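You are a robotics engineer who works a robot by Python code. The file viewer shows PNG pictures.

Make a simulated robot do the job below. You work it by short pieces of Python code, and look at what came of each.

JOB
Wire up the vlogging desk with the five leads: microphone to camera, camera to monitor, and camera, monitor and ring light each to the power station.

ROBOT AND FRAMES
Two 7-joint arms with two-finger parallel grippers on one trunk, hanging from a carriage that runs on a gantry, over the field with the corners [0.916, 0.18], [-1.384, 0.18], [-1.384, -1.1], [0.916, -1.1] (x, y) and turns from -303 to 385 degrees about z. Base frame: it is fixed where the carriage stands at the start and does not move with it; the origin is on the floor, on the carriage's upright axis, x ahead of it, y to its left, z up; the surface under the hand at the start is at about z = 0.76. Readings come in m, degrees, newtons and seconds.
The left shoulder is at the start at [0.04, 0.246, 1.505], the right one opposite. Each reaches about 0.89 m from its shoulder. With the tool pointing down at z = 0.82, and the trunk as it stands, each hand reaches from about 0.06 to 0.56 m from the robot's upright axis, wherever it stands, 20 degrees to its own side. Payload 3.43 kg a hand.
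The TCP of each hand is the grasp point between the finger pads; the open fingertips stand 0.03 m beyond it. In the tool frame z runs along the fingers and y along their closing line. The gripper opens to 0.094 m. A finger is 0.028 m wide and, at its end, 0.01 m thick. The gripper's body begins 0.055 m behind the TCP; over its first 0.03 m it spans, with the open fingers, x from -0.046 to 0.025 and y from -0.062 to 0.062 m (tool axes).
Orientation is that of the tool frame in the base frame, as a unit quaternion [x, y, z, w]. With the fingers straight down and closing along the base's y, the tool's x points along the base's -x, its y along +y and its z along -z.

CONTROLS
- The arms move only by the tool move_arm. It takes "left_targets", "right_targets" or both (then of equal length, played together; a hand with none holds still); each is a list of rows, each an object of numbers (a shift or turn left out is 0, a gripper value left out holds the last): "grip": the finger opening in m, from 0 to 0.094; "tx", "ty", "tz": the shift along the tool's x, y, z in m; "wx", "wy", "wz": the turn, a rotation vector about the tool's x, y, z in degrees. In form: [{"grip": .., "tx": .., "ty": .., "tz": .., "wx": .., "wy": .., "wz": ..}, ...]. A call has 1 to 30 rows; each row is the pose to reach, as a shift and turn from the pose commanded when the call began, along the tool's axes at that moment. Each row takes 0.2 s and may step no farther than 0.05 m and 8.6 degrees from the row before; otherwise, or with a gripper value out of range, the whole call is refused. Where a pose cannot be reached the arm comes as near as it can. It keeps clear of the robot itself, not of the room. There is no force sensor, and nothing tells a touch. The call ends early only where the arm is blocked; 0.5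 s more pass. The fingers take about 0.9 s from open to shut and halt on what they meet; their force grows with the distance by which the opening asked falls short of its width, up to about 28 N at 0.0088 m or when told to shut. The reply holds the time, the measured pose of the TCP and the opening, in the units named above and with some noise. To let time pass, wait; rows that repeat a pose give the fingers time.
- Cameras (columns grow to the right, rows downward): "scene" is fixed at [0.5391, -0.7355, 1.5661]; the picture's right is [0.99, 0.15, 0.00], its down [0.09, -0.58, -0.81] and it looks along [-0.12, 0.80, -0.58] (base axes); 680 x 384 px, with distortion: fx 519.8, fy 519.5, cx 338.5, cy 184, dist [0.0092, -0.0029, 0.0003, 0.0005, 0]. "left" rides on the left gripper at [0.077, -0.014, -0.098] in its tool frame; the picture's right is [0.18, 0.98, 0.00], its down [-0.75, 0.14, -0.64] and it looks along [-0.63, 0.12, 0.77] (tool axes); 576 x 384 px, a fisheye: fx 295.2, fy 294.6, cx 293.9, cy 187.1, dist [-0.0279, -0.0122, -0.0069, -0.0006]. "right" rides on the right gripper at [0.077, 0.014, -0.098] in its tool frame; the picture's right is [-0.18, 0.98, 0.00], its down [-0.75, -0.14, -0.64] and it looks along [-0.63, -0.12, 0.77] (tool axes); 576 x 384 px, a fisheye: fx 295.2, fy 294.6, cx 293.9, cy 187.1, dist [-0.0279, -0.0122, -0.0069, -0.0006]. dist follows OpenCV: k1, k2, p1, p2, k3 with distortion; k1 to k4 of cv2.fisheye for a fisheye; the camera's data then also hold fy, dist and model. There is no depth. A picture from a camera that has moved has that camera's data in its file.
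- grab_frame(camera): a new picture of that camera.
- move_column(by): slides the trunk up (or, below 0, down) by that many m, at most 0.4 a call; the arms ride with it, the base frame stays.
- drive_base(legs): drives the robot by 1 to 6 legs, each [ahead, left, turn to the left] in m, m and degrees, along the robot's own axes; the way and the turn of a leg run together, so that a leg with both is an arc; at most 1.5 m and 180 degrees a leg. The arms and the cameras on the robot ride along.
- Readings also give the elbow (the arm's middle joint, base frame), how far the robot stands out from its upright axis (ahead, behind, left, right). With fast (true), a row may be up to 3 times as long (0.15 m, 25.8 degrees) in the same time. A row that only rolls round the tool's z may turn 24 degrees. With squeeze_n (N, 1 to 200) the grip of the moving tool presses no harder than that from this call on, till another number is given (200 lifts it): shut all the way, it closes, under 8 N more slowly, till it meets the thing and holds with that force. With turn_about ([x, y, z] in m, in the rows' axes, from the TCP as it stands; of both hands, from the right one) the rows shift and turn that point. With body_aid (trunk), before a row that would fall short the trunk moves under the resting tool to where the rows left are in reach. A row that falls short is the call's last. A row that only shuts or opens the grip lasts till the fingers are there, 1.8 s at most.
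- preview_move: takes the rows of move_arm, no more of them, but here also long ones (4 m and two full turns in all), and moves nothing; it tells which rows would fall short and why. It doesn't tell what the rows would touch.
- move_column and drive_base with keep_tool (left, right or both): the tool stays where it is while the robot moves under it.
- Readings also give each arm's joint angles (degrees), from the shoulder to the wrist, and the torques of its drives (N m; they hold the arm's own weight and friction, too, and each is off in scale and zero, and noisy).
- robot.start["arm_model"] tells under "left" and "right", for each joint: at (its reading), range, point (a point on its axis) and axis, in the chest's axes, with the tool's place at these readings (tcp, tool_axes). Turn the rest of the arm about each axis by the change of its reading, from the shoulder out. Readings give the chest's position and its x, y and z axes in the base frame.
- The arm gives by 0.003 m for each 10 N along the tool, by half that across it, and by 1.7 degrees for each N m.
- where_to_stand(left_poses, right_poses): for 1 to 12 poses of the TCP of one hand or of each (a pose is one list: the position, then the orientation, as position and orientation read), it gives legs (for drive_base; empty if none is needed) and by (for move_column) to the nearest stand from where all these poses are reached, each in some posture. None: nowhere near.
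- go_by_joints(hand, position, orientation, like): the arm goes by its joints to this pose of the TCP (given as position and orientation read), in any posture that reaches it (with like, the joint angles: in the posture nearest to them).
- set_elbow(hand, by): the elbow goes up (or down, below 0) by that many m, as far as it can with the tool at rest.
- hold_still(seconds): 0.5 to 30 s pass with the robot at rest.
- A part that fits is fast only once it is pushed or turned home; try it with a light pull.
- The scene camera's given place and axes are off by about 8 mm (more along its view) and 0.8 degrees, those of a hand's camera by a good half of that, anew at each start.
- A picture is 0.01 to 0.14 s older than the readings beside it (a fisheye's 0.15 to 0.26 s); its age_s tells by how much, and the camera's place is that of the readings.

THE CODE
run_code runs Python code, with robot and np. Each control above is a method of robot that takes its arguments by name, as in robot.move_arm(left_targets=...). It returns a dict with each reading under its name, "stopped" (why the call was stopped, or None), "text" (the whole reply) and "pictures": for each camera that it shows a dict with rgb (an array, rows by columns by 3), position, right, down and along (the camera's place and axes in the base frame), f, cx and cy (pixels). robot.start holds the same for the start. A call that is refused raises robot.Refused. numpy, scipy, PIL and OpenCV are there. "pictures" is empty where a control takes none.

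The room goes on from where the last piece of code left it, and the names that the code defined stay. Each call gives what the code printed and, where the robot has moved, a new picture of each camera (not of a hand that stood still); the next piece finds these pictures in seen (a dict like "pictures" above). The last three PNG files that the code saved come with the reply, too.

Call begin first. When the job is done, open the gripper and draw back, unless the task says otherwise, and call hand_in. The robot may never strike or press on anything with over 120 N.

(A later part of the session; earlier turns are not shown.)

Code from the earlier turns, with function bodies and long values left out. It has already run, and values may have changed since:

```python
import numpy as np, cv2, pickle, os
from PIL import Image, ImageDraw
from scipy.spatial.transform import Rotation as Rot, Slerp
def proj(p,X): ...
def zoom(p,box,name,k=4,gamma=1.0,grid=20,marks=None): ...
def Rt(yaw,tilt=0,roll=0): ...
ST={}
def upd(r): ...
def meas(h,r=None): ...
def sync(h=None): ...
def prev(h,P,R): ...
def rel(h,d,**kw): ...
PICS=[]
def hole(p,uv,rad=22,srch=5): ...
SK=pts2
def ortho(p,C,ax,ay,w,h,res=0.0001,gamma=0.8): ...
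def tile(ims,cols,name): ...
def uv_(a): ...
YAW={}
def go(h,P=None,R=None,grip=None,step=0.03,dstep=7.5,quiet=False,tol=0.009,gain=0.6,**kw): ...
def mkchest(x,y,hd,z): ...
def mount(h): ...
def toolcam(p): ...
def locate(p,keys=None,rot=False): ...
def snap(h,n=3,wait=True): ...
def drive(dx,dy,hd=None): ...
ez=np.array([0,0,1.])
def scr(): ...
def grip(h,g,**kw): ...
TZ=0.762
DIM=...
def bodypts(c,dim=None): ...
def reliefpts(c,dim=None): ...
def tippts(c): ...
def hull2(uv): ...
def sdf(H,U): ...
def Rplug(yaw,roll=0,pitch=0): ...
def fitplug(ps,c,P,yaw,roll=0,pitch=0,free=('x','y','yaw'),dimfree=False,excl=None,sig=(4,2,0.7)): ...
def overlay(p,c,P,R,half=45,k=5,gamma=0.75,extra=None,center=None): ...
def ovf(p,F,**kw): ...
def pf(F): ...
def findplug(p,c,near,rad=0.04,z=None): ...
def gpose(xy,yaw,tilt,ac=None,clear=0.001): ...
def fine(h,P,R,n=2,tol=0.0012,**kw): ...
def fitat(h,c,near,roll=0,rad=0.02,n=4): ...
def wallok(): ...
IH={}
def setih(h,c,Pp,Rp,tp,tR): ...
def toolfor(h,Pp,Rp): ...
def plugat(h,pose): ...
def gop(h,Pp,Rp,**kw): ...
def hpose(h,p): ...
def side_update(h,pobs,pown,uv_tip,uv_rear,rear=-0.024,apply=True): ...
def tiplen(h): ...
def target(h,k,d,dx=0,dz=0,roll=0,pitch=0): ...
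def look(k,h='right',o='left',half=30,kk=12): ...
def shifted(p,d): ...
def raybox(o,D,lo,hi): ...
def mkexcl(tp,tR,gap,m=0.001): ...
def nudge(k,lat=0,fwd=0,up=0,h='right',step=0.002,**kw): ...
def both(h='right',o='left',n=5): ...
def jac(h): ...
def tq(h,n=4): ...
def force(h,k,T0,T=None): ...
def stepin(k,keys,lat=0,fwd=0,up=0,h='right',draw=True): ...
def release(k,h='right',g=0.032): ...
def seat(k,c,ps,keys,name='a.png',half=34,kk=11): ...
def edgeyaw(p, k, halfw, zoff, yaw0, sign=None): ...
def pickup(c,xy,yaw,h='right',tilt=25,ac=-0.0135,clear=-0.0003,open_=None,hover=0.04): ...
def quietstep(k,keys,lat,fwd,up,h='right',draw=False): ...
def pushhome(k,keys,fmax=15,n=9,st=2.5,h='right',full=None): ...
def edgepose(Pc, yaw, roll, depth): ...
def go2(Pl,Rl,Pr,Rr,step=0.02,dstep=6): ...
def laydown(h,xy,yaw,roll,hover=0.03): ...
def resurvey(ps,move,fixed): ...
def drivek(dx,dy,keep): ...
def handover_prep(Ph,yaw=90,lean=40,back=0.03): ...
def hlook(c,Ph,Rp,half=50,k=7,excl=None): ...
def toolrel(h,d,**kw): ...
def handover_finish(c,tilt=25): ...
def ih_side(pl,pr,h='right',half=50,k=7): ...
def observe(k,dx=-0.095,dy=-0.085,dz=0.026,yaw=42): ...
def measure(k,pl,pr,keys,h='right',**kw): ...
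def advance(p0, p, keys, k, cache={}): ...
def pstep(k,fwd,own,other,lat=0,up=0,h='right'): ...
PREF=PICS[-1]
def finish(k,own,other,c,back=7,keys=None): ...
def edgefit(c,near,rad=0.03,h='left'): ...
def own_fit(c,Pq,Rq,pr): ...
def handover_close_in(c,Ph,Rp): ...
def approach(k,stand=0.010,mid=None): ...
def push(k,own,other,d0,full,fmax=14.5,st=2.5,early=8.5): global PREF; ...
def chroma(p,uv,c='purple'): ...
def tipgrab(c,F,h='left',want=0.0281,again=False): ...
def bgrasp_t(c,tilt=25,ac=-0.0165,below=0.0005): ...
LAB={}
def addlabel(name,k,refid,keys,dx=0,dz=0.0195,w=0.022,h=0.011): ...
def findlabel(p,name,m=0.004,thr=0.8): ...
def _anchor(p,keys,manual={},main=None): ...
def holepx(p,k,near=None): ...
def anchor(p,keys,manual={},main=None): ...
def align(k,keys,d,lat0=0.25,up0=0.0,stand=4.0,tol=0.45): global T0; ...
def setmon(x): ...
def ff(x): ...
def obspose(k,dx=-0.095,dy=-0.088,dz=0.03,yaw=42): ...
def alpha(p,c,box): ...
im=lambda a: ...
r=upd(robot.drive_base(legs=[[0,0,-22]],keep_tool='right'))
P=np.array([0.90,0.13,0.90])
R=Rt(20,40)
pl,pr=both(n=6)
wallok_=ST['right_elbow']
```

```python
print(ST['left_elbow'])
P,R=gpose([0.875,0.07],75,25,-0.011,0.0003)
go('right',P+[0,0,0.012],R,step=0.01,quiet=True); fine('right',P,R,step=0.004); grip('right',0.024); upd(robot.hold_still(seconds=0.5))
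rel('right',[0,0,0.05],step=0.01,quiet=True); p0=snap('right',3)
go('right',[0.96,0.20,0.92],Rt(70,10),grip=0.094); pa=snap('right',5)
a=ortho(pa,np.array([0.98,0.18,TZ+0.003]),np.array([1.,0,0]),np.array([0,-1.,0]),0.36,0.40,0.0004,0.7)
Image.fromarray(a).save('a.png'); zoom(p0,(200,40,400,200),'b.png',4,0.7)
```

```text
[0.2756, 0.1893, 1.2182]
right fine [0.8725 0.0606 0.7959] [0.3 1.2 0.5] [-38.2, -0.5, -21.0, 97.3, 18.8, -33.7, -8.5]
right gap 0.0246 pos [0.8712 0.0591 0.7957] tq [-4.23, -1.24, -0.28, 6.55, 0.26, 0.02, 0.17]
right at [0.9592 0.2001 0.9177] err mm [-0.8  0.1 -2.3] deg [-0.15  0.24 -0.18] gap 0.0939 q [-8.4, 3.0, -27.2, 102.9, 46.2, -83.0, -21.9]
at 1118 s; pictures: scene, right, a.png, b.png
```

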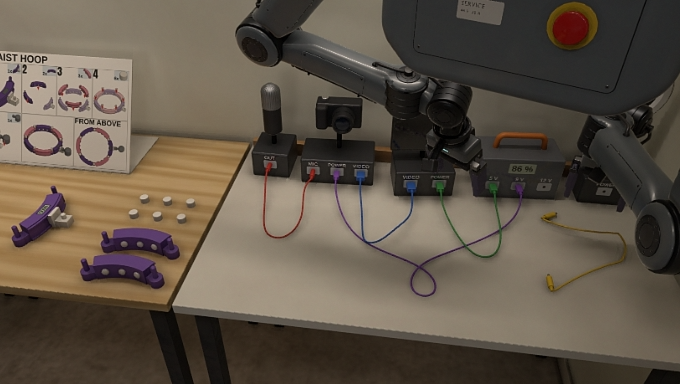

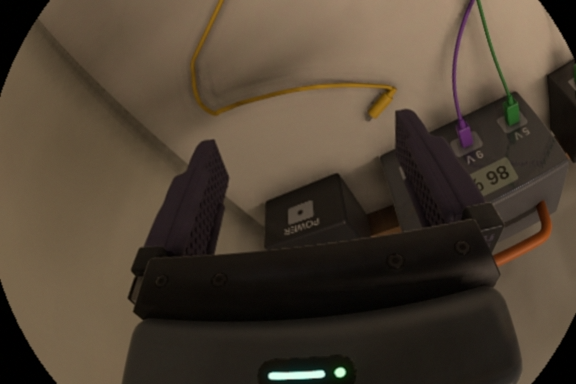

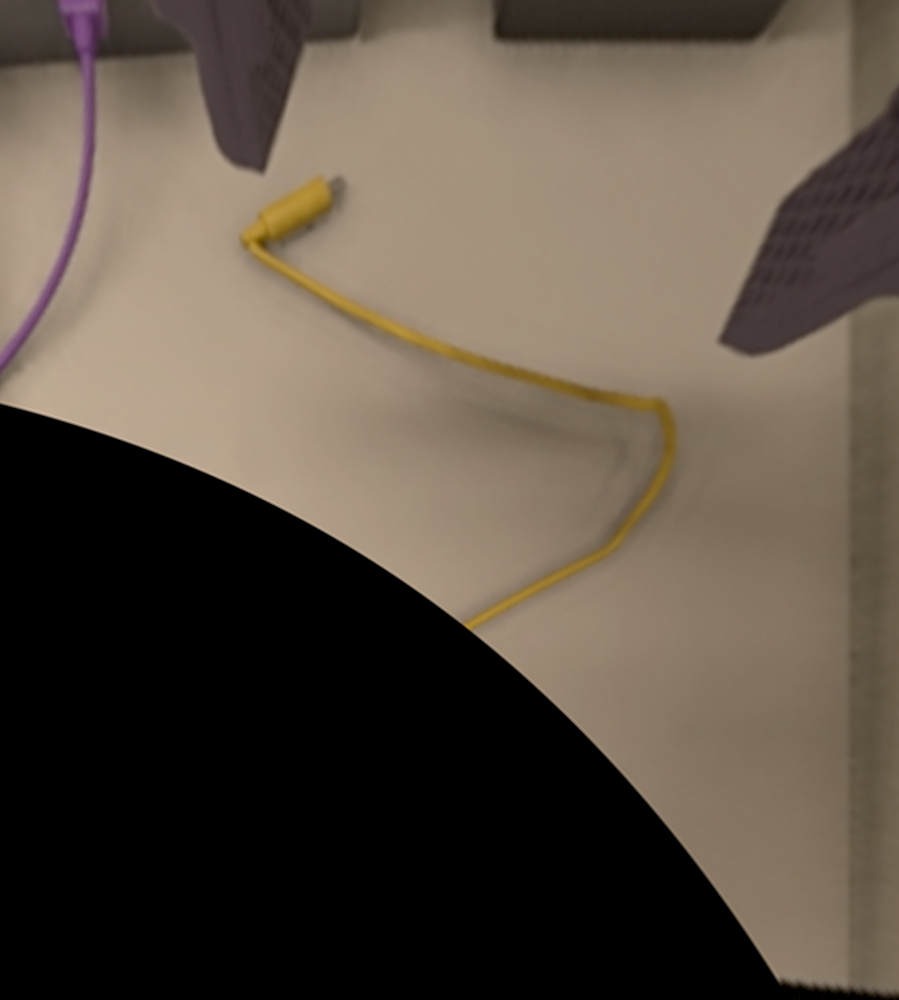

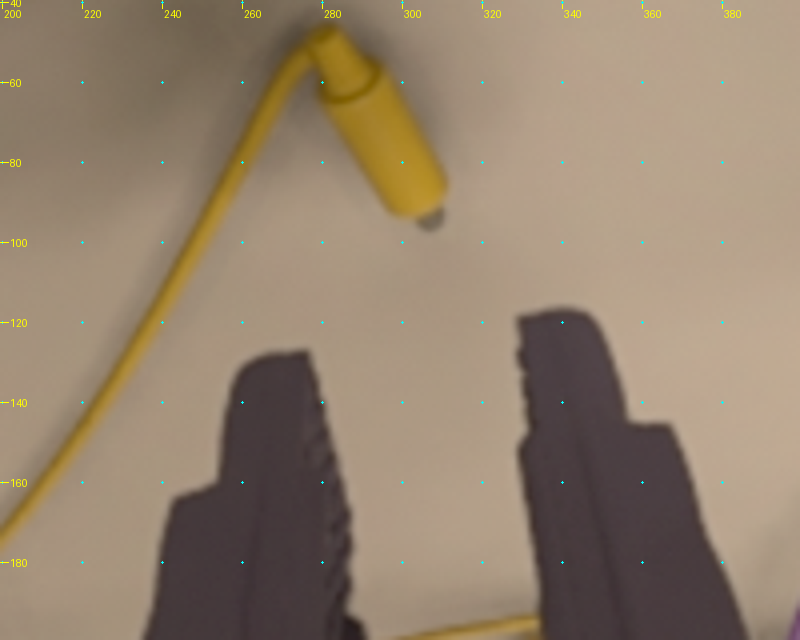

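```python
go('right',[1.04,0.28,0.85],Rt(90,35),grip=0.094,quiet=True); pR=snap('right',8); print(ST['right_elbow'])
print(hole(pR,proj(pR,SK['ring'])[0]),proj(pR,SK['ring']))
ims=[ortho(q,SK['ring']+ez*0.008,uv_(YAW['ring']-90),-ez,0.09,0.07,0.0002,0.7) for q in(pR,PICS[5],PICS[4])]
tile(ims,3,'b.png')
go('right',[0.97,0.25,0.88],Rt(60,30),grip=0.05,quiet=True)
P,R=gpose([0.919,0.297],35,30)
go('right',P+[-0.008,-0.012,0.05],R,grip=0.036); print(ST['right_elbow'])
p,F=fitat('right','yellow',[0.919,0.297],0,0.02)
tile([ovf(p,F,half=50,k=7)],1,'a.png')
P,R=gpose(F['P'],F['yaw'],30); c=P+R@[-0.046,0.062,-0.055]; print('body corner',c,'clear of face',(SK['v12']-c)@uv_(YAW['v12']))
```

```text
[0.8896, -0.1396, 1.1172]
(array([298.4087, 151.4742]), np.float32(55.063396)) [[296.7032 150.5656]]
right at [0.8975 0.276  0.8467] err mm [-0.1  0.4  0.7] deg [ 0.13  0.16 -0.14] gap 0.0358 q [4.8, -5.7, -48.2, 68.4, 59.1, -54.7, 25.4]
[0.8904, -0.0824, 1.1216]
yellow [0.9169 0.2939 0.7679] yaw 31.4 roll 0.0 pitch 0.0 dim [27.6 11.8 11.8] rms 0.195
body corner [0.8812 0.3447 0.8666] clear of face 0.016325042552356738
at 1125 s; pictures: scene, right, b.png, a.png
```

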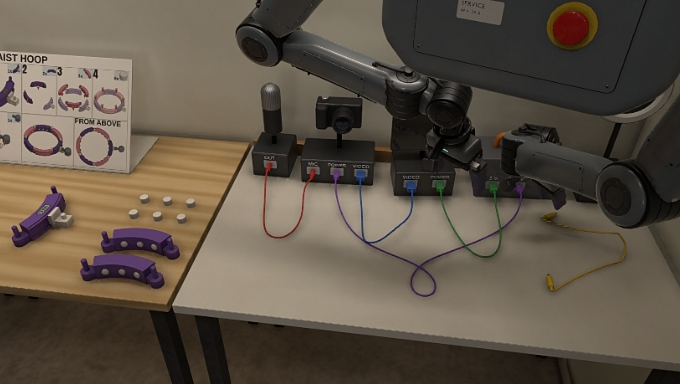

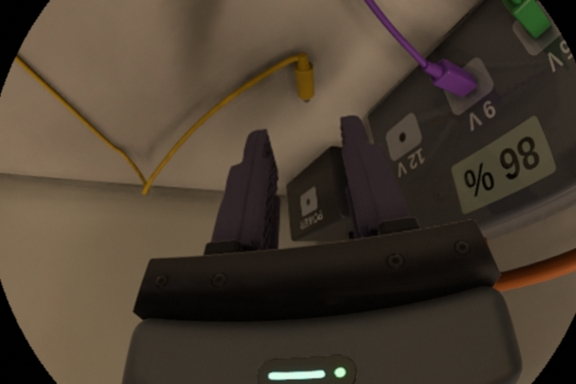

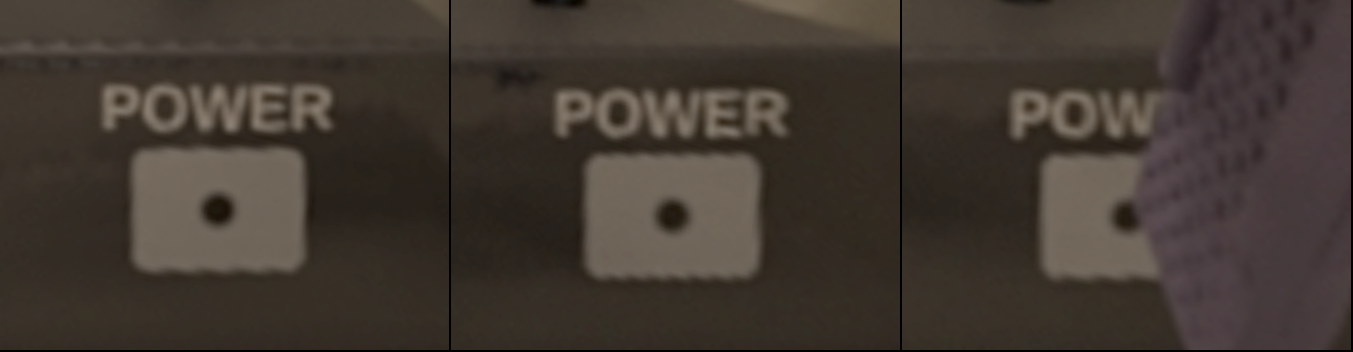

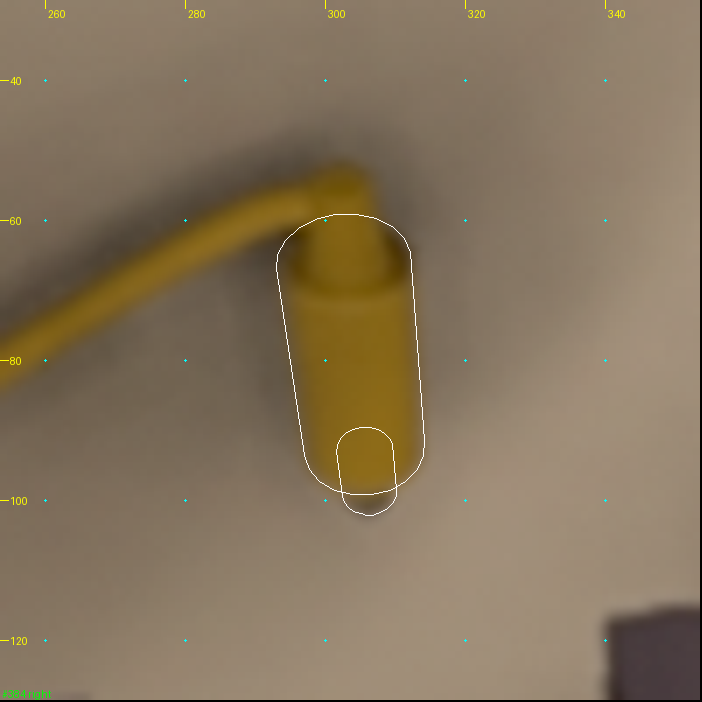

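```python
addlabel('LrA','ring',pR['id'],['ring'],dx=-0.0135,dz=0.02,w=0.02); addlabel('LrB','ring',pR['id'],['ring'],dx=0.0135,dz=0.02,w=0.02)
RL=['LrA','LrB']
DIM['yellow']=[0.0276,0.0112,0.0112,0.009]
def pickup2(c,F,tilt=30,ac=-0.014,open_=0.024,want=0.0032,h='right'):
    P,R=gpose(F['P'],F['yaw'],tilt,ac,-0.0003)
    go(h,P+[0,0,0.02],R,grip=open_,quiet=True)
    p=snap(h,4); F=fitplug([p],c,F['P'],F['yaw'],0); pf(F)
    P,R=gpose(F['P'],F['yaw'],tilt,ac,-0.0003); fine(h,P,R,step=0.005)
    Rin=Rt(0,tilt).T@Rplug(0); f=Rin[:,0]
    for it in range(4):
        p0=snap(h,4); F0=fitplug([p0],c,F['P'],F['yaw'],0,sig=(2,.7),excl=mkexcl(p0['tp'],p0['tR'],ST[h+'_finger_gap'])); pf(F0)
        t=p0['tR'].T@(F0['P']-[0,0,0.0008]-p0['tp']); cl=(t-[-0.014,0,0.03])@f+DIM[c][0]/2
        print(' t',(t*1000).round(1),'front clearance %.1f'%(cl*1000),'z',p0['tp'][2])
        if abs(cl-want)<0.0009 and abs(t[1]+0.0005)<0.002: break
        rel(h,(uv_(F0['yaw'])*(cl-want)+R[:,1]*(t[1]+0.0005))*0.8,gain=0,quiet=True)
    t[1]=-0.0005; grip(h,0); IH[h]=dict(c=c,t=t,R=Rin)
    rel(h,[0,0,0.04],step=0.01,quiet=True); p2=snap(h,4)
    return [ovf(p0,F0,half=45,k=7),overlay(p2,c,*plugat(h,(p2['tp'],p2['tR'])),half=45,k=7)]
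tile(pickup2('yellow',F),2,'a.png')
```

```text
yellow [0.9157 0.2935 0.7679] yaw 31.0 roll 0.0 pitch 0.0 dim [27.6 11.2 11.2] rms 0.199
right fine [0.9041 0.2842 0.7968] [ 2.9 -0.6  2.1] [9.2, -8.5, -47.3, 52.4, 49.0, -50.5, 41.8]
yellow [0.9183 0.2933 0.7679] yaw 29.9 roll 0.0 pitch 0.0 dim [27.6 11.2 11.2] rms 0.169
 t [ 0.2  0.2 33.8] front clearance 3.3 z 0.7964689155495208
right gap 0.0106 pos [0.9031 0.2841 0.7957] tq [7.46, -7.19, 0.37, 6.72, -0.28, 0.38, 0.19]
at 1131 s; pictures: scene, right, a.png
```

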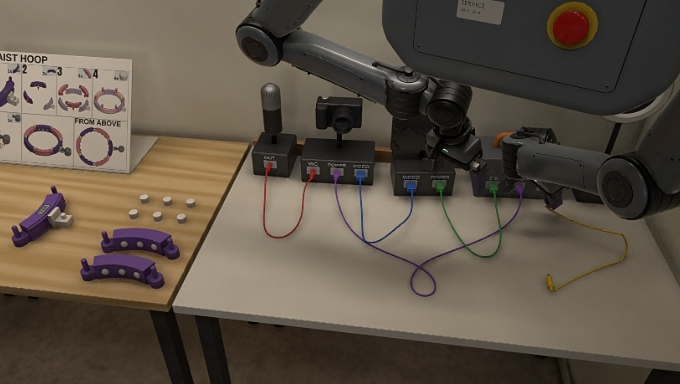

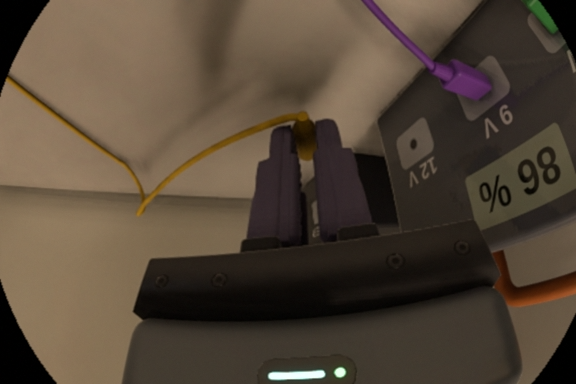

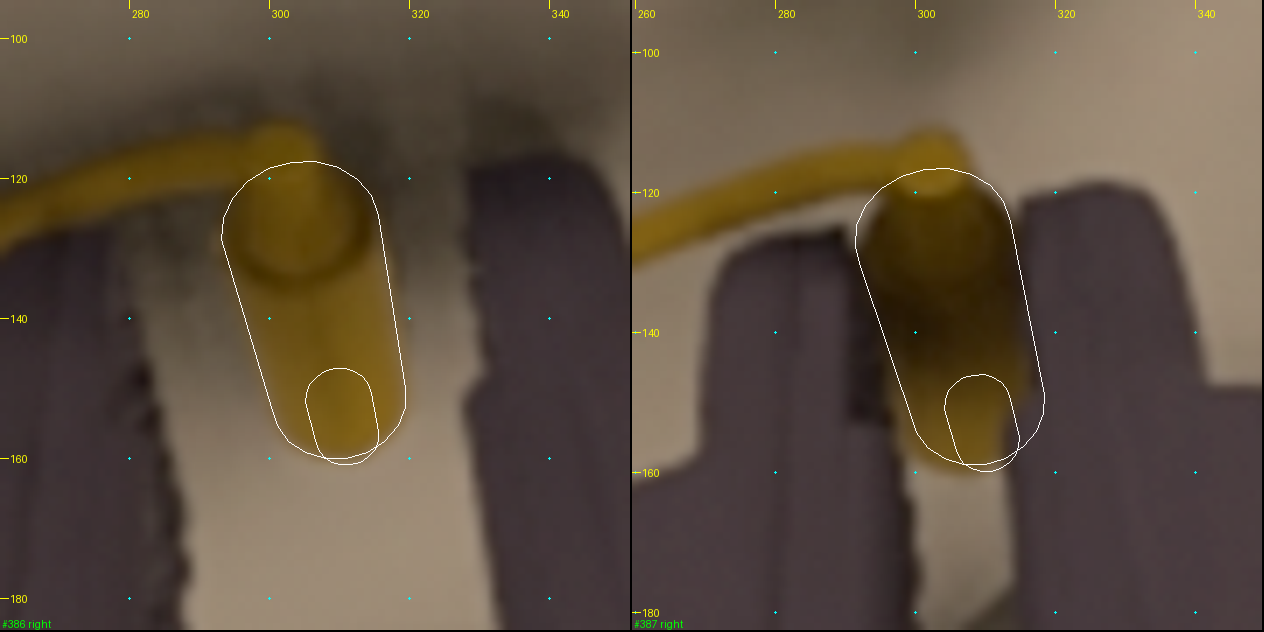

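```python
gop('right',[0.935,0.26,0.83],Rplug(50),step=0.012,dstep=6)
gop('right',[0.99,0.22,0.84],Rplug(80),step=0.012,dstep=6)
gop('right',[1.04,0.25,0.83],Rplug(90),step=0.012,dstep=6); print(ST['right_elbow'])
go('left',[0.80,0.19,0.94],Rt(30,30),quiet=True)
go('left',[0.925,0.225,0.86],Rt(12,40)); print(ST['left_elbow'])
pl,pr=both(n=6); ims=ih_side(pl,pr,half=40,k=9); tile(ims,2,'a.png')
print(Rot.from_matrix(Rt(0,30)@IH['right']['R']).as_euler('ZYX',degrees=True))
```

```text
right at [0.9218 0.2455 0.8609] err mm [-2.1 -2.1  1.5] deg [ 0.08 -0.21  0.39] gap 0.0105 q [0.2, 9.1, -51.8, 85.7, 47.1, -58.6, 24.6]
right at [0.984  0.2039 0.8689] err mm [-2.6  0.2 -0.5] deg [ 0.27 -0.13 -0.27] gap 0.0105 q [-12.2, 23.1, -30.3, 100.6, -0.1, -50.2, 26.0]
right at [1.0397 0.2335 0.8583] err mm [ 0.2  0.2 -1.1] deg [-0.26 -0.1   0.06] gap 0.0105 q [-5.1, 24.1, -21.3, 91.2, -23.0, -43.4, 28.2]
[1.0432, -0.2022, 1.1364]
left at [0.9268 0.2265 0.8622] err mm [1.8 1.5 2.2] deg [-0.15 -0.02  0.17] gap 0.094 q [29.3, 15.4, -84.7, 78.9, -8.1, -31.6, 45.1]
[0.4791, 0.2181, 1.1644]
yellow [ 0.0026 -0.0003 -0.0003] yaw 0.0 roll 0.0 pitch 5.1 dim [27.6 11.2 11.2] rms 0.133
[-0.0019 -0.0008  0.0353]
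[ 0.     -5.1428 -0.    ]
at 1140 s; pictures: scene, right, left, a.png
```

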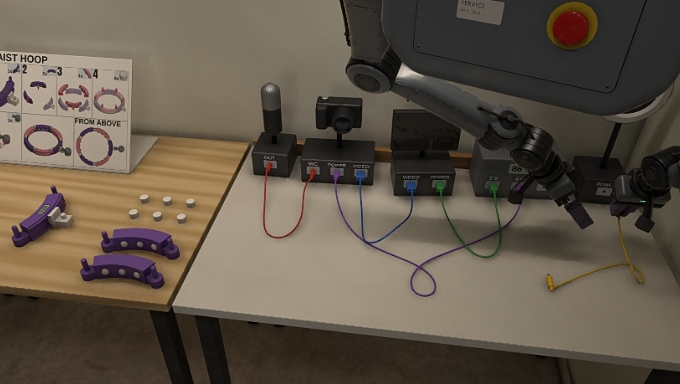

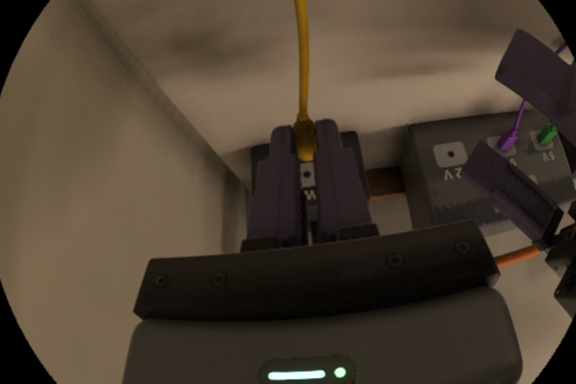

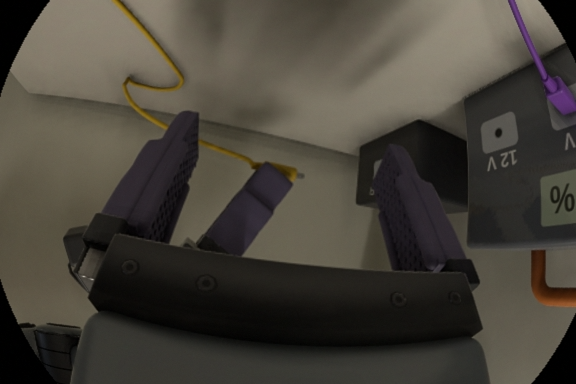

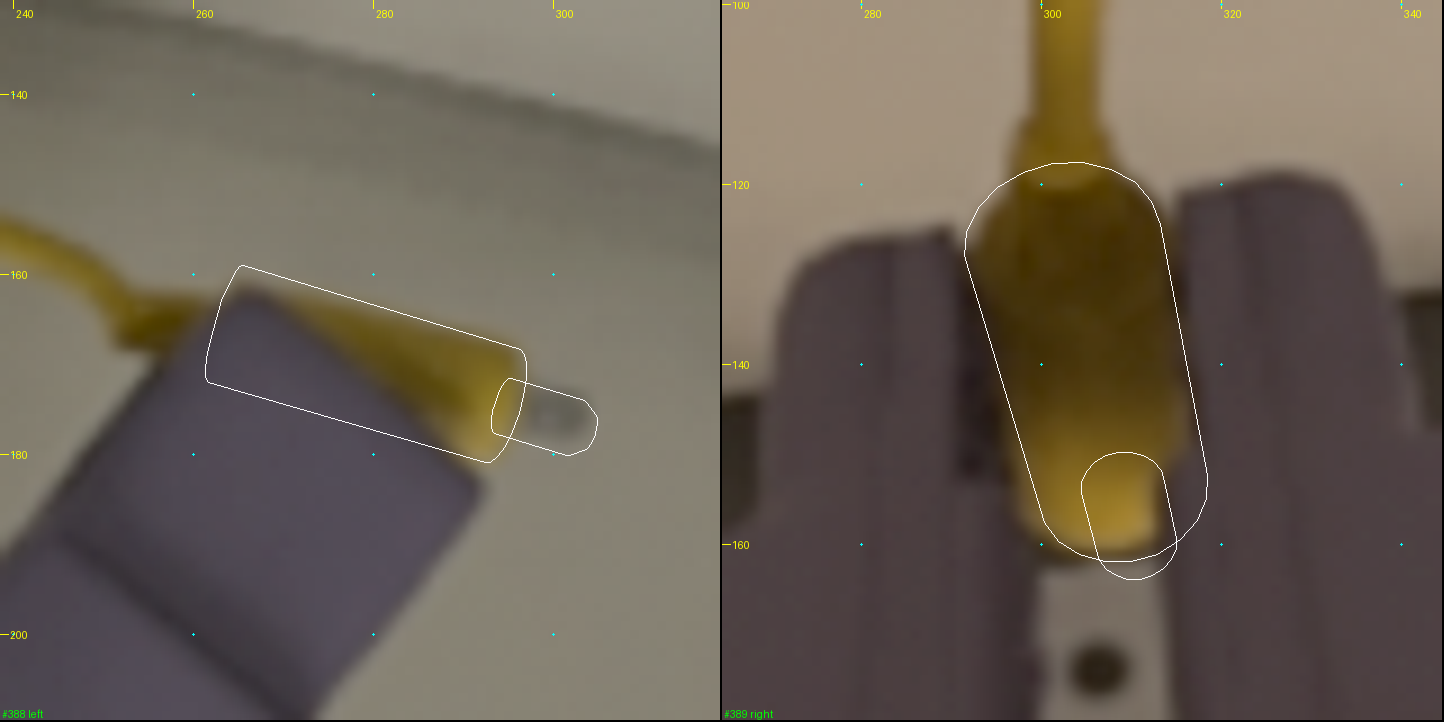

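```python
IH['right']['R']=Rt(0,30).T@Rplug(0,0,1.2); IH['right']['t']=np.array([-0.0006,-0.0006,0.0338])
r=upd(robot.set_elbow(hand='right',by=-0.015)); sync('right'); print(ST['right_elbow'])
go('left',[0.90,0.22,0.88],Rt(30,40),quiet=True)
approach('ring',0.016); print(ST['right_elbow'])
observe('ring',dx=-0.095,dy=-0.088,dz=0.03,yaw=42); print(ST['left_elbow'])
pl,pr=both(n=8); d,F=measure('ring',pl,pr,RL+['v12','L12'],manl={'ring':holepx(pl,'ring')},half=36,kk=11)
```

```text
[1.0076, -0.1966, 1.1281]
right at [1.0533 0.2956 0.8342] err mm [ 1.2  1.6 -0.8] deg [ 0.02 -0.16  0.16] gap 0.0105 q [3.9, 13.6, -16.4, 75.5, -21.8, -43.5, 16.2]
right fine [1.0528 0.31   0.831 ] [ 0.7 -0.2 -0. ] [6.4, 12.4, -16.9, 72.1, -21.3, -43.0, 15.7]
[1.0112, -0.1128, 1.1259]
left at [0.9567 0.2755 0.8318] err mm [-0.9 -2.7  0.1] deg [-0.09  0.03  0.18] gap 0.094 q [25.1, 1.7, -81.4, 59.8, 11.6, -39.9, 51.2]
[0.5493, 0.1703, 1.1449]
  anchor left ['v12', 'ring', 'LrA', 'LrB'] [ 1.4  0.7 -0.9] res [[-0.1, -0.0], [0.1, -0.0], [-0.2, 0.1], [-0.1, 0.2]]
  no anchor right
FIT tip lat,fwd,up [  1.1 -15.1  -1.3] (by own camera+in-hand [  0.8 -16.1  -0.1] ) yaw -0.1 pitch 0.0 roll 0.2 rms 0.160 inhand [-0.9 -0.9 35.3]
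at 1147 s; pictures: scene, right, left, a.png
```

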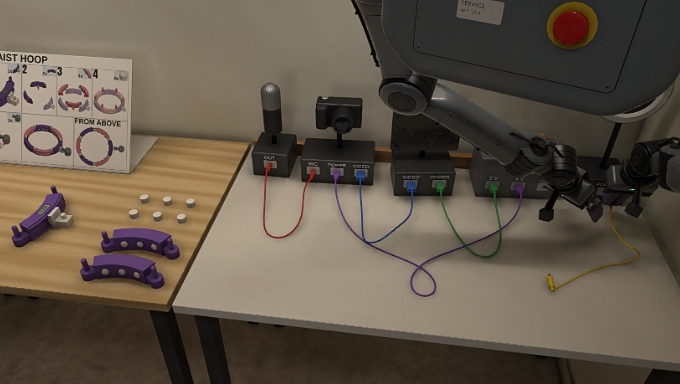

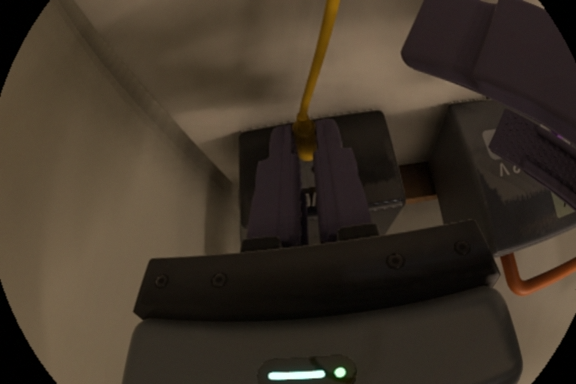

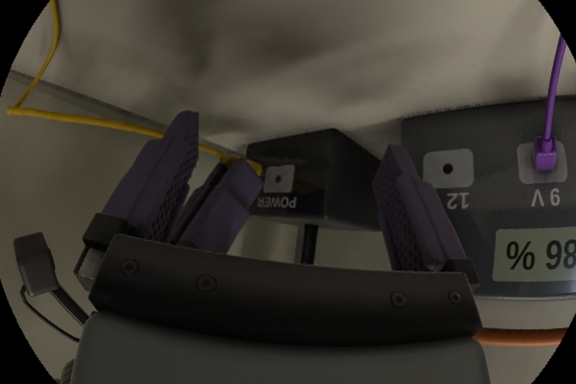

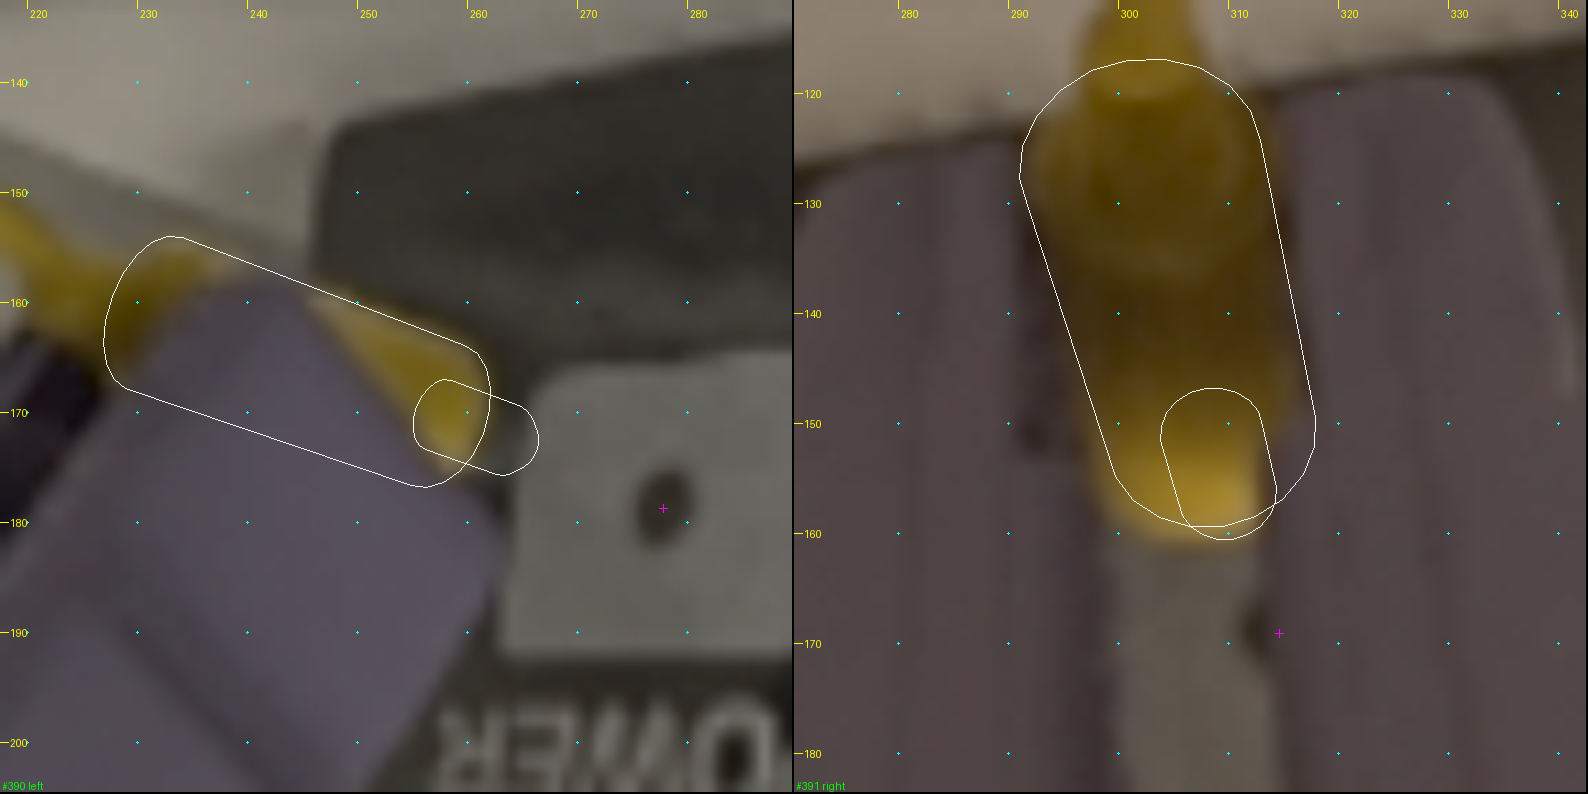

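```python
addlabel('CrA','ring',pR['id'],['ring'],dx=-0.052,dz=-0.037,w=0.016,h=0.016); addlabel('CrB','ring',pR['id'],['ring'],dx=0.052,dz=-0.037,w=0.016,h=0.016)
tile([np.dstack([cv2.resize(LAB[n]['T'],(256,256))]*3).clip(0,255).astype(np.uint8) for n in('CrA','CrB')],2,'b.png')
_findlabel=findlabel
def findlabel(p,name,m=0.004,thr=0.8):
    if name.startswith('Cr') and p['cam']!='right': return None
    return _findlabel(p,name,m,0.93 if name.startswith('Cr') else thr)
RK=RL+['CrA','CrB']
d,F=measure('ring',pl,pr,RK,half=36,kk=11,free=('x','y','z','yaw'))
d,F=measure('ring',pl,pr,RK,half=36,kk=11)
```

```text
anchor left ['LrA', 'LrB'] [ 0.5 -0.4 -0.5] res [[-0.1, -0.1], [0.1, 0.0]]
  anchor right ['CrA', 'CrB'] [ 0.7 -0.5  0.5] res [[0.0, -0.0], [-0.1, 0.0]]
FIT tip lat,fwd,up [  3.5 -14.2  -1.8] (by own camera+in-hand [  1.5 -16.6   0.4] ) yaw -3.6 pitch 0.0 roll 0.1 rms 0.125 inhand [-1.7 -1.2 36.9]
  anchor left ['LrA', 'LrB'] [ 0.5 -0.4 -0.5] res [[-0.1, -0.1], [0.1, 0.0]]
  anchor right ['CrA', 'CrB'] [ 0.7 -0.5  0.5] res [[0.0, -0.0], [-0.1, 0.0]]
FIT tip lat,fwd,up [  1.9 -14.6  -1.6] (by own camera+in-hand [  1.5 -16.6   0.4] ) yaw -0.1 pitch 0.0 roll 0.1 rms 0.165 inhand [-1.4 -1.  36.5]
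at 1147 s; pictures: b.png, a.png
```

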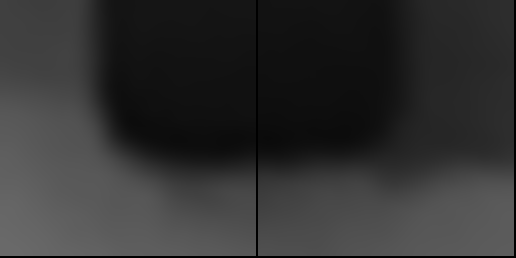

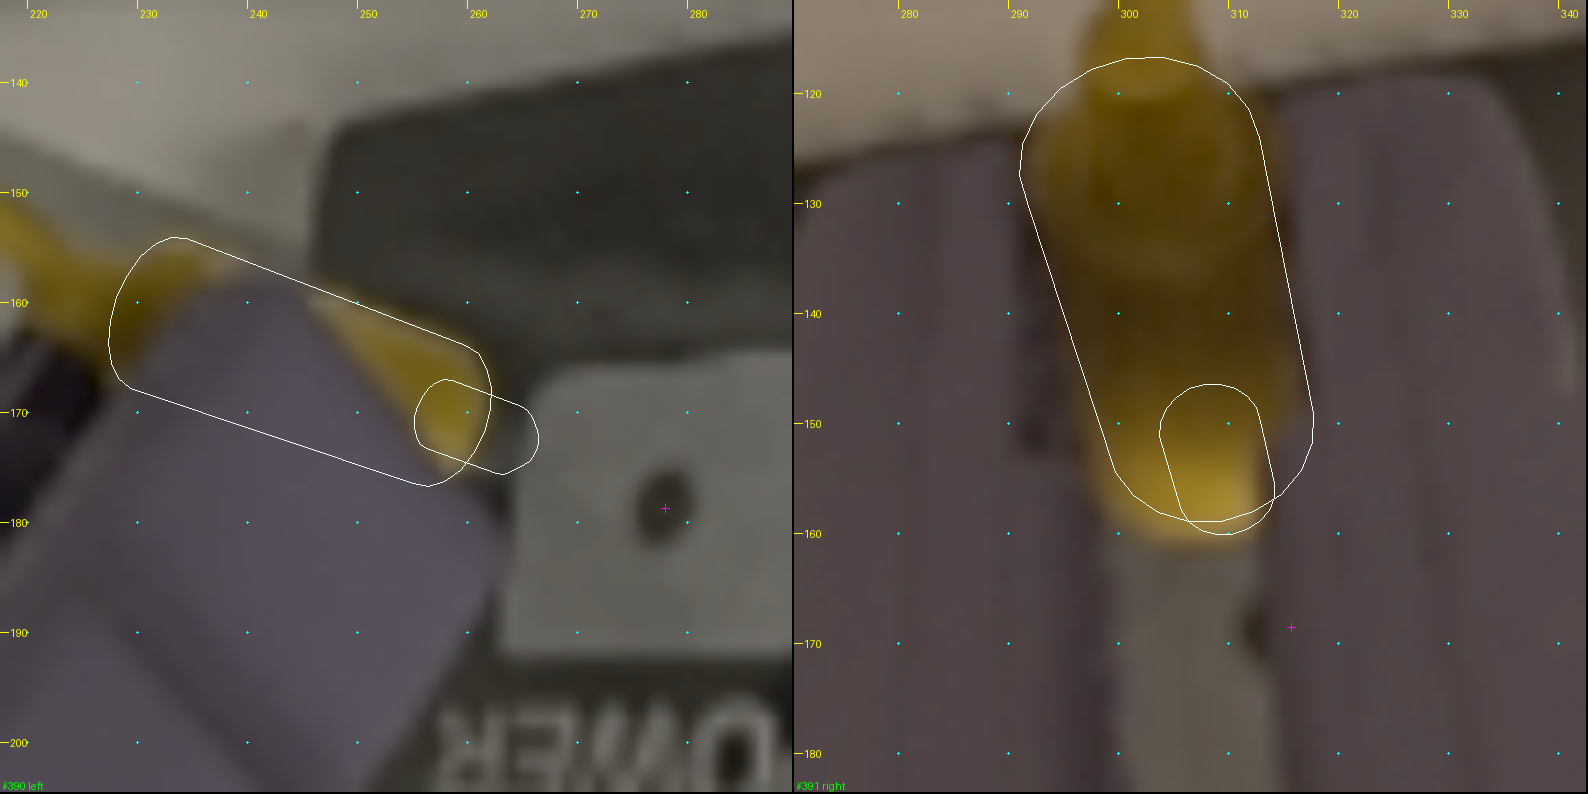

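```python
IH['right']['R']=Rt(0,30).T@Rplug(-1.3,0,1.8)
d,F=measure('ring',pl,pr,RK,update=True,draw=False)
fine('right',*target('right','ring',0.012),step=0.004)
pl,pr=both(n=8); d,F=measure('ring',pl,pr,RK,update=True,draw=False)
d,ok=align('ring',RK,d,lat0=0.0,up0=0.0)
pl,pr=both(n=8); d,F=measure('ring',pl,pr,RK,half=28,kk=14); print(ok,ST['right_elbow'])
```

```text
anchor left ['LrA', 'LrB'] [ 0.5 -0.4 -0.5] res [[-0.1, -0.1], [0.1, 0.0]]
  anchor right ['CrA', 'CrB'] [ 0.7 -0.5  0.5] res [[0.0, -0.0], [-0.1, 0.0]]
FIT tip lat,fwd,up [  2.5 -14.4  -1.4] (by own camera+in-hand [  2.1 -16.6   0.7] ) yaw -1.4 pitch 0.6 roll 0.1 rms 0.137 inhand [-1.5 -1.1 36.7]
right fine [1.052  0.3121 0.834 ] [-0.1 -0.2  0.7] [7.0, 12.5, -16.7, 71.8, -23.0, -43.5, 15.5]
  anchor left ['LrA', 'LrB'] [ 0.7 -0.6 -0.1] res [[-0.1, -0.0], [0.0, 0.0]]
  anchor right ['CrA', 'CrB'] [ 0.9 -0.6  0.5] res [[0.1, 0.1], [-0.1, -0.1]]
FIT tip lat,fwd,up [  1.  -12.9   0.8] (by own camera+in-hand [  1.  -13.2   1.1] ) yaw 0.1 pitch 0.1 roll 0.1 rms 0.143 inhand [-1.7 -1.1 37.1]
step 6.9 tip [-0.8 -6.8  0.9] F [-0.   0.3 -0.3] tcp [1.0514 0.3178 0.8337]
step 2.5 tip [ 0.2 -3.8 -0. ] F [-0.3 -0.6  1.2] tcp [1.0513 0.3219 0.8327]
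  anchor left ['LrA'] [ 0.7 -0.7 -0.3] res [[-0.0, -0.0]]
  anchor right ['CrA', 'CrB'] [ 1.  -1.6  0.6] res [[0.1, 0.0], [-0.1, -0.0]]
FIT tip lat,fwd,up [ 0.2 -4.  -0. ] (by own camera+in-hand [ 0.2 -3.7 -0.3] ) yaw 0.1 pitch 0.1 roll 0.1 rms 0.139 inhand [-1.5 -1.  36.8]
True [1.011, -0.0989, 1.1287]
at 1155 s; pictures: scene, right, a.png
```

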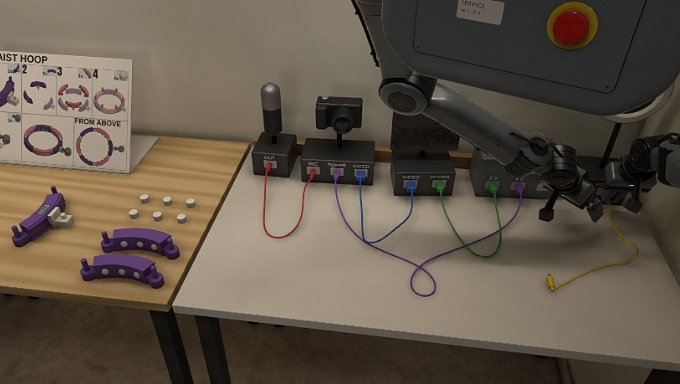

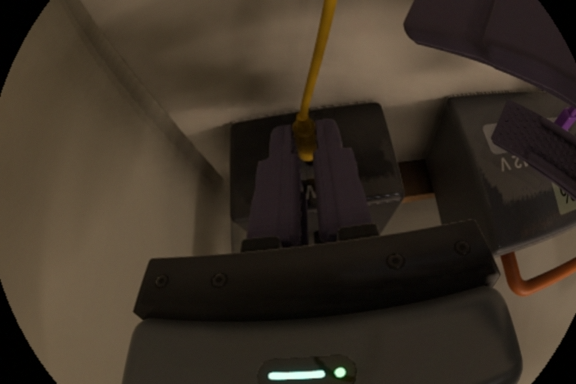

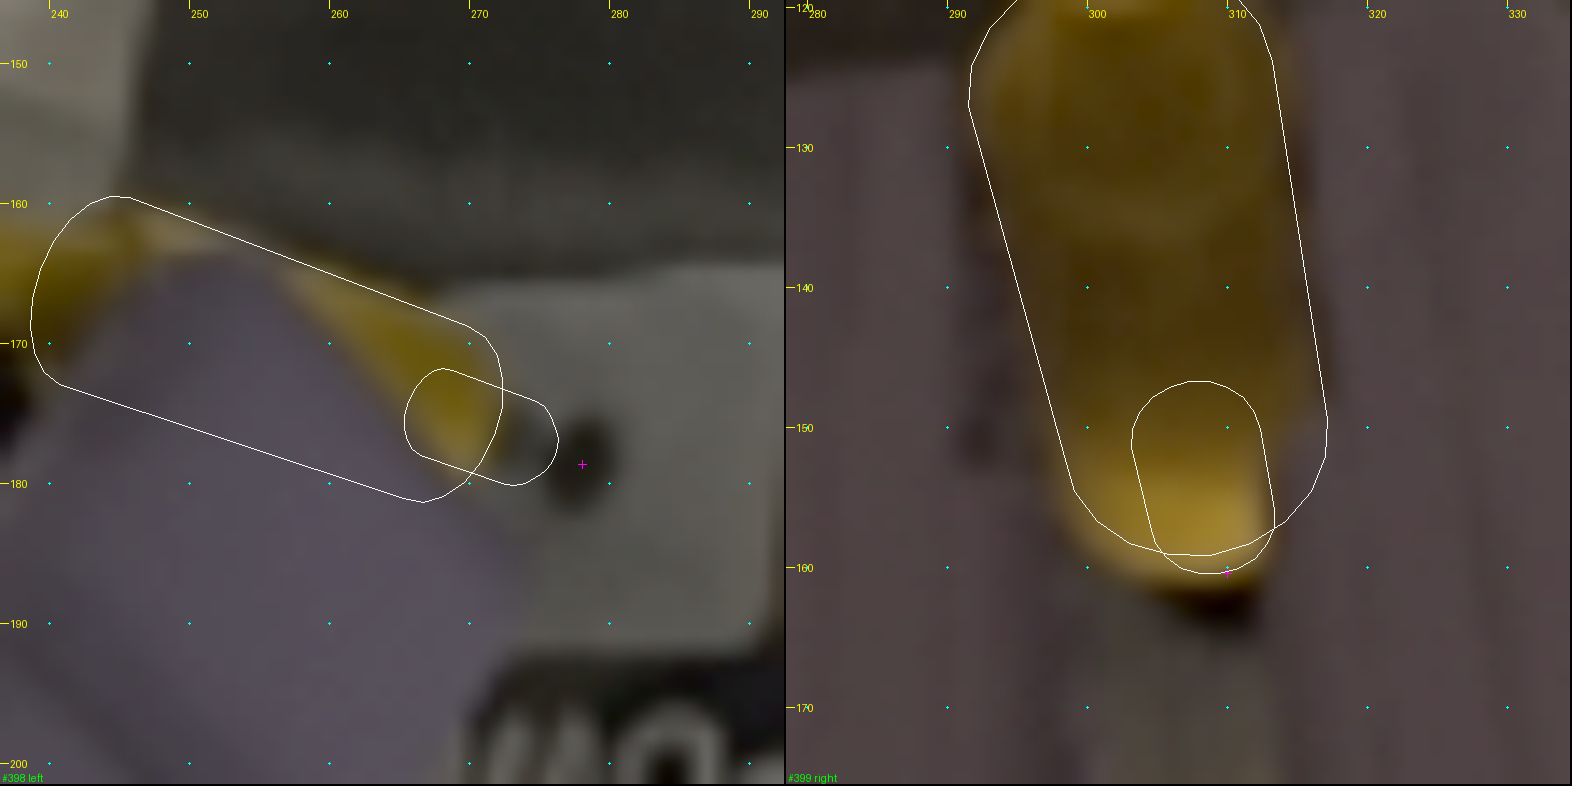

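```python
def push2(k,own,other,d0,fmax=14.5,st=2.0,early=12,n=14,new=True,slide=3.0):
    global PREF
    if new: PREF=PICS[-1]
    for i in range(n):
        Fv,a,b,pr=pstep(k,st,own,other); tc=(pr['tp']-PREF['tp'])@uv_(YAW[k])*1000
        ra=np.mean([x[1] for x in a]) if a else tc; dep=d0+ra
        if Fv[1]>fmax or (Fv[1]>early and dep<1.5) or tc-ra>slide: break
    print('depth %.1f slide %.1f'%(dep,tc-ra)); return dep
D0=d[1]*1000
dep=push2('ring',['CrA','CrB'],['L12'],D0)
pl,pr=both(n=8); d,F=measure('ring',pl,pr,RK,half=28,kk=14)
```

```text
step 2.0 F [-0.2  0.8 -0.8] tcp adv 1.3 rel device [('CrA', 2.6, 0.5), ('CrB', 2.5, 0.6)] rel others []
step 2.0 F [-0.1  1.  -1. ] tcp adv 3.1 rel device [('CrA', 4.2, 0.5), ('CrB', 2.9, 0.6)] rel others []
step 2.0 F [ 0.7  3.  -0.6] tcp adv 4.9 rel device [('CrA', 4.6, 0.5), ('CrB', 3.1, 0.3)] rel others []
step 2.0 F [-0.1  4.7 -1.5] tcp adv 5.0 rel device [('CrA', 5.6, 1.3), ('CrB', 4.6, 0.6)] rel others []
step 2.0 F [ 0.9  6.3 -0.8] tcp adv 6.7 rel device [('CrA', 6.2, 1.1), ('CrB', 5.2, 0.5)] rel others []
step 2.0 F [ 1.   8.9 -1.7] tcp adv 7.8 rel device [('CrA', 6.8, 1.1), ('CrB', 5.5, 0.4)] rel others []
step 2.0 F [ 0.9 10.7 -0.6] tcp adv 7.8 rel device [('CrA', 6.2, 1.6), ('CrB', 5.1, 0.3)] rel others []
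step 2.0 F [ 0.9 13.  -2. ] tcp adv 8.5 rel device [('CrA', 5.7, 2.2), ('CrB', 4.4, 0.4)] rel others []
depth 1.1 slide 3.4
  anchor left ['LrA'] [ 1.  -0.8 -0.1] res [[-0.0, -0.0]]
  anchor right ['CrA', 'CrB'] [ 1.8 -1.4  1. ] res [[0.1, 0.7], [-0.2, -0.5]]
FIT tip lat,fwd,up [ 0.9  5.3 -2.1] (by own camera+in-hand [ 1.   4.5 -2.5] ) yaw 0.3 pitch -0.9 roll 0.1 rms 0.178 inhand [-2.6 -1.  37.2]
at 1171 s; pictures: scene, right, a.png
```

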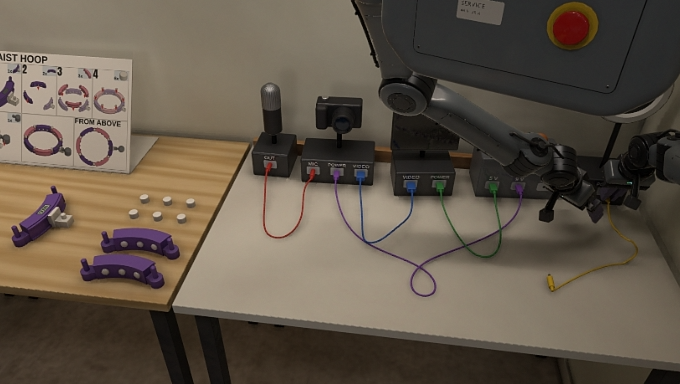

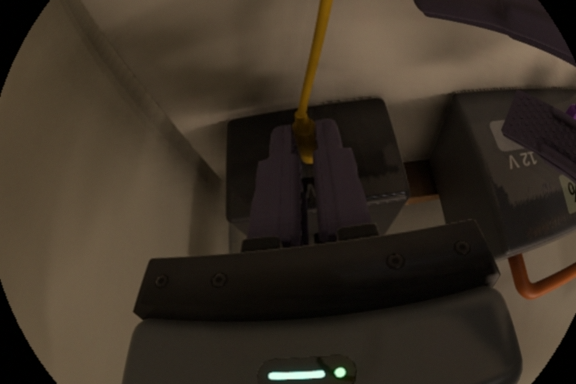

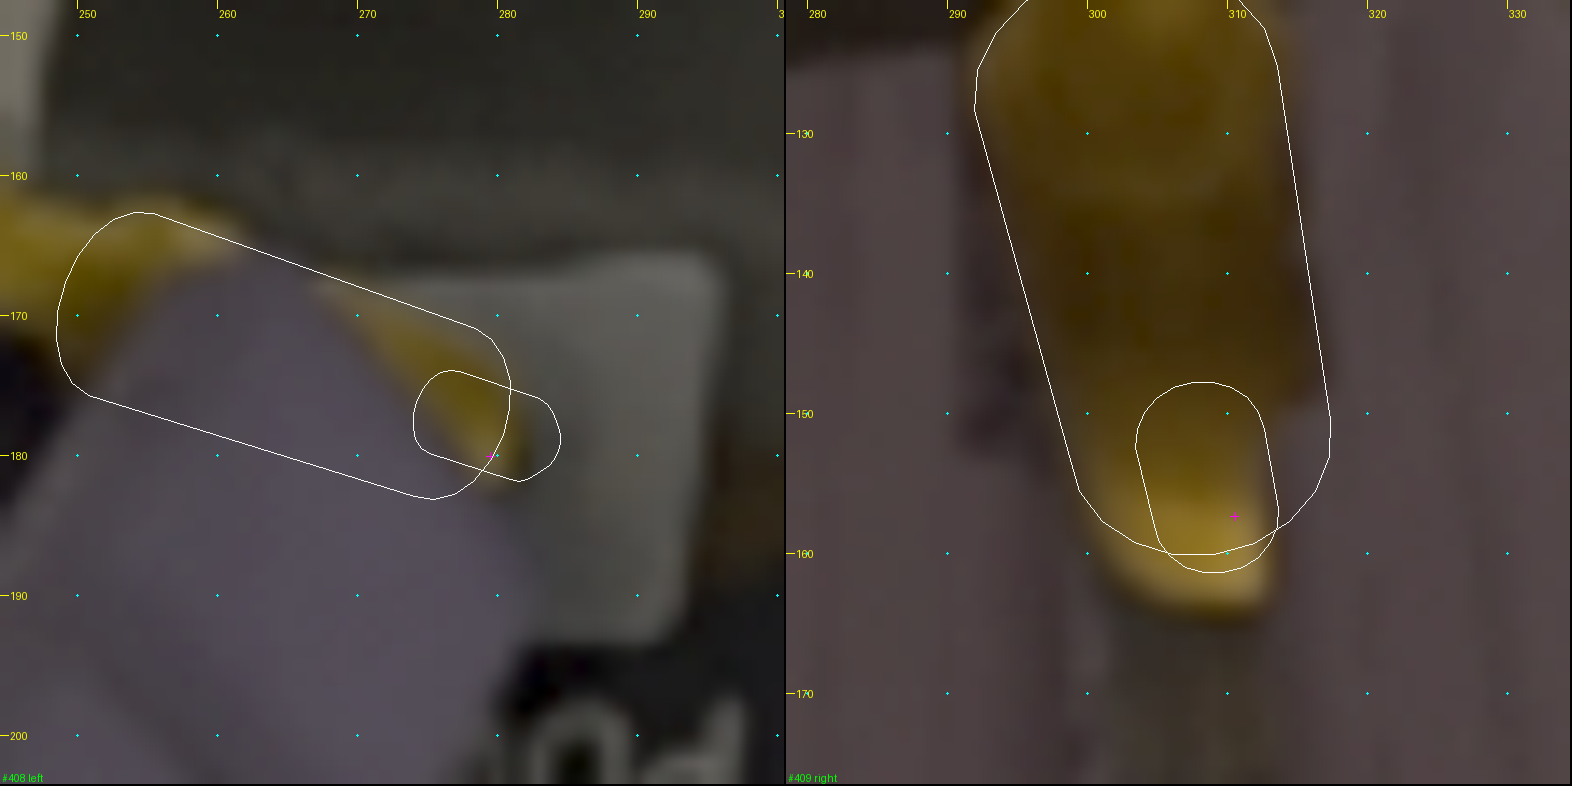

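```python
def st_(k,keys,fwd,lat=0,up=0,own=None):
    Fv,a,b,pr=pstep(k,fwd,own or [],[],lat,up); print('   tcp',pr['tp'].round(4))
    pl,pr=both(n=6); d,F=measure(k,pl,pr,keys,half=28,kk=14,free=('x','y','z','pitch')); return d,F,Fv
d,F=measure('ring',pl,pr,RK,draw=False,free=('x','y','z','pitch'))
d,F,Fv=st_('ring',RK,-5,0,2.5,['CrA','CrB'])
```

```text
  anchor left ['LrA'] [ 1.  -0.8 -0.1] res [[-0.0, -0.0]]
  anchor right ['CrA', 'CrB'] [ 1.8 -1.4  1. ] res [[0.1, 0.7], [-0.2, -0.5]]
FIT tip lat,fwd,up [0.9 6.  0.1] (by own camera+in-hand [ 1.   4.5 -2.5] ) yaw 0.3 pitch 5.9 roll 0.1 rms 0.147 inhand [-3.1 -1.  38. ]
step -5.0 F [-0.5  3.9  2. ] tcp adv 9.1 rel device [('CrA', 10.8, 0.1), ('CrB', 9.4, 1.8)] rel others []
   tcp [1.0518 0.331  0.8344]
  anchor left ['LrA'] [ 0.8 -0.9 -0.7] res [[-0.0, -0.0]]
  anchor right ['CrA', 'CrB'] [ 1.3 -2.   1. ] res [[0.1, 0.3], [-0.2, -0.3]]
FIT tip lat,fwd,up [0.9 6.2 0.4] (by own camera+in-hand [0.9 4.8 1.6] ) yaw 0.1 pitch -0.4 roll 0.0 rms 0.136 inhand [-2.3 -1.1 38.8]
at 1174 s; pictures: scene, right, a.png
```

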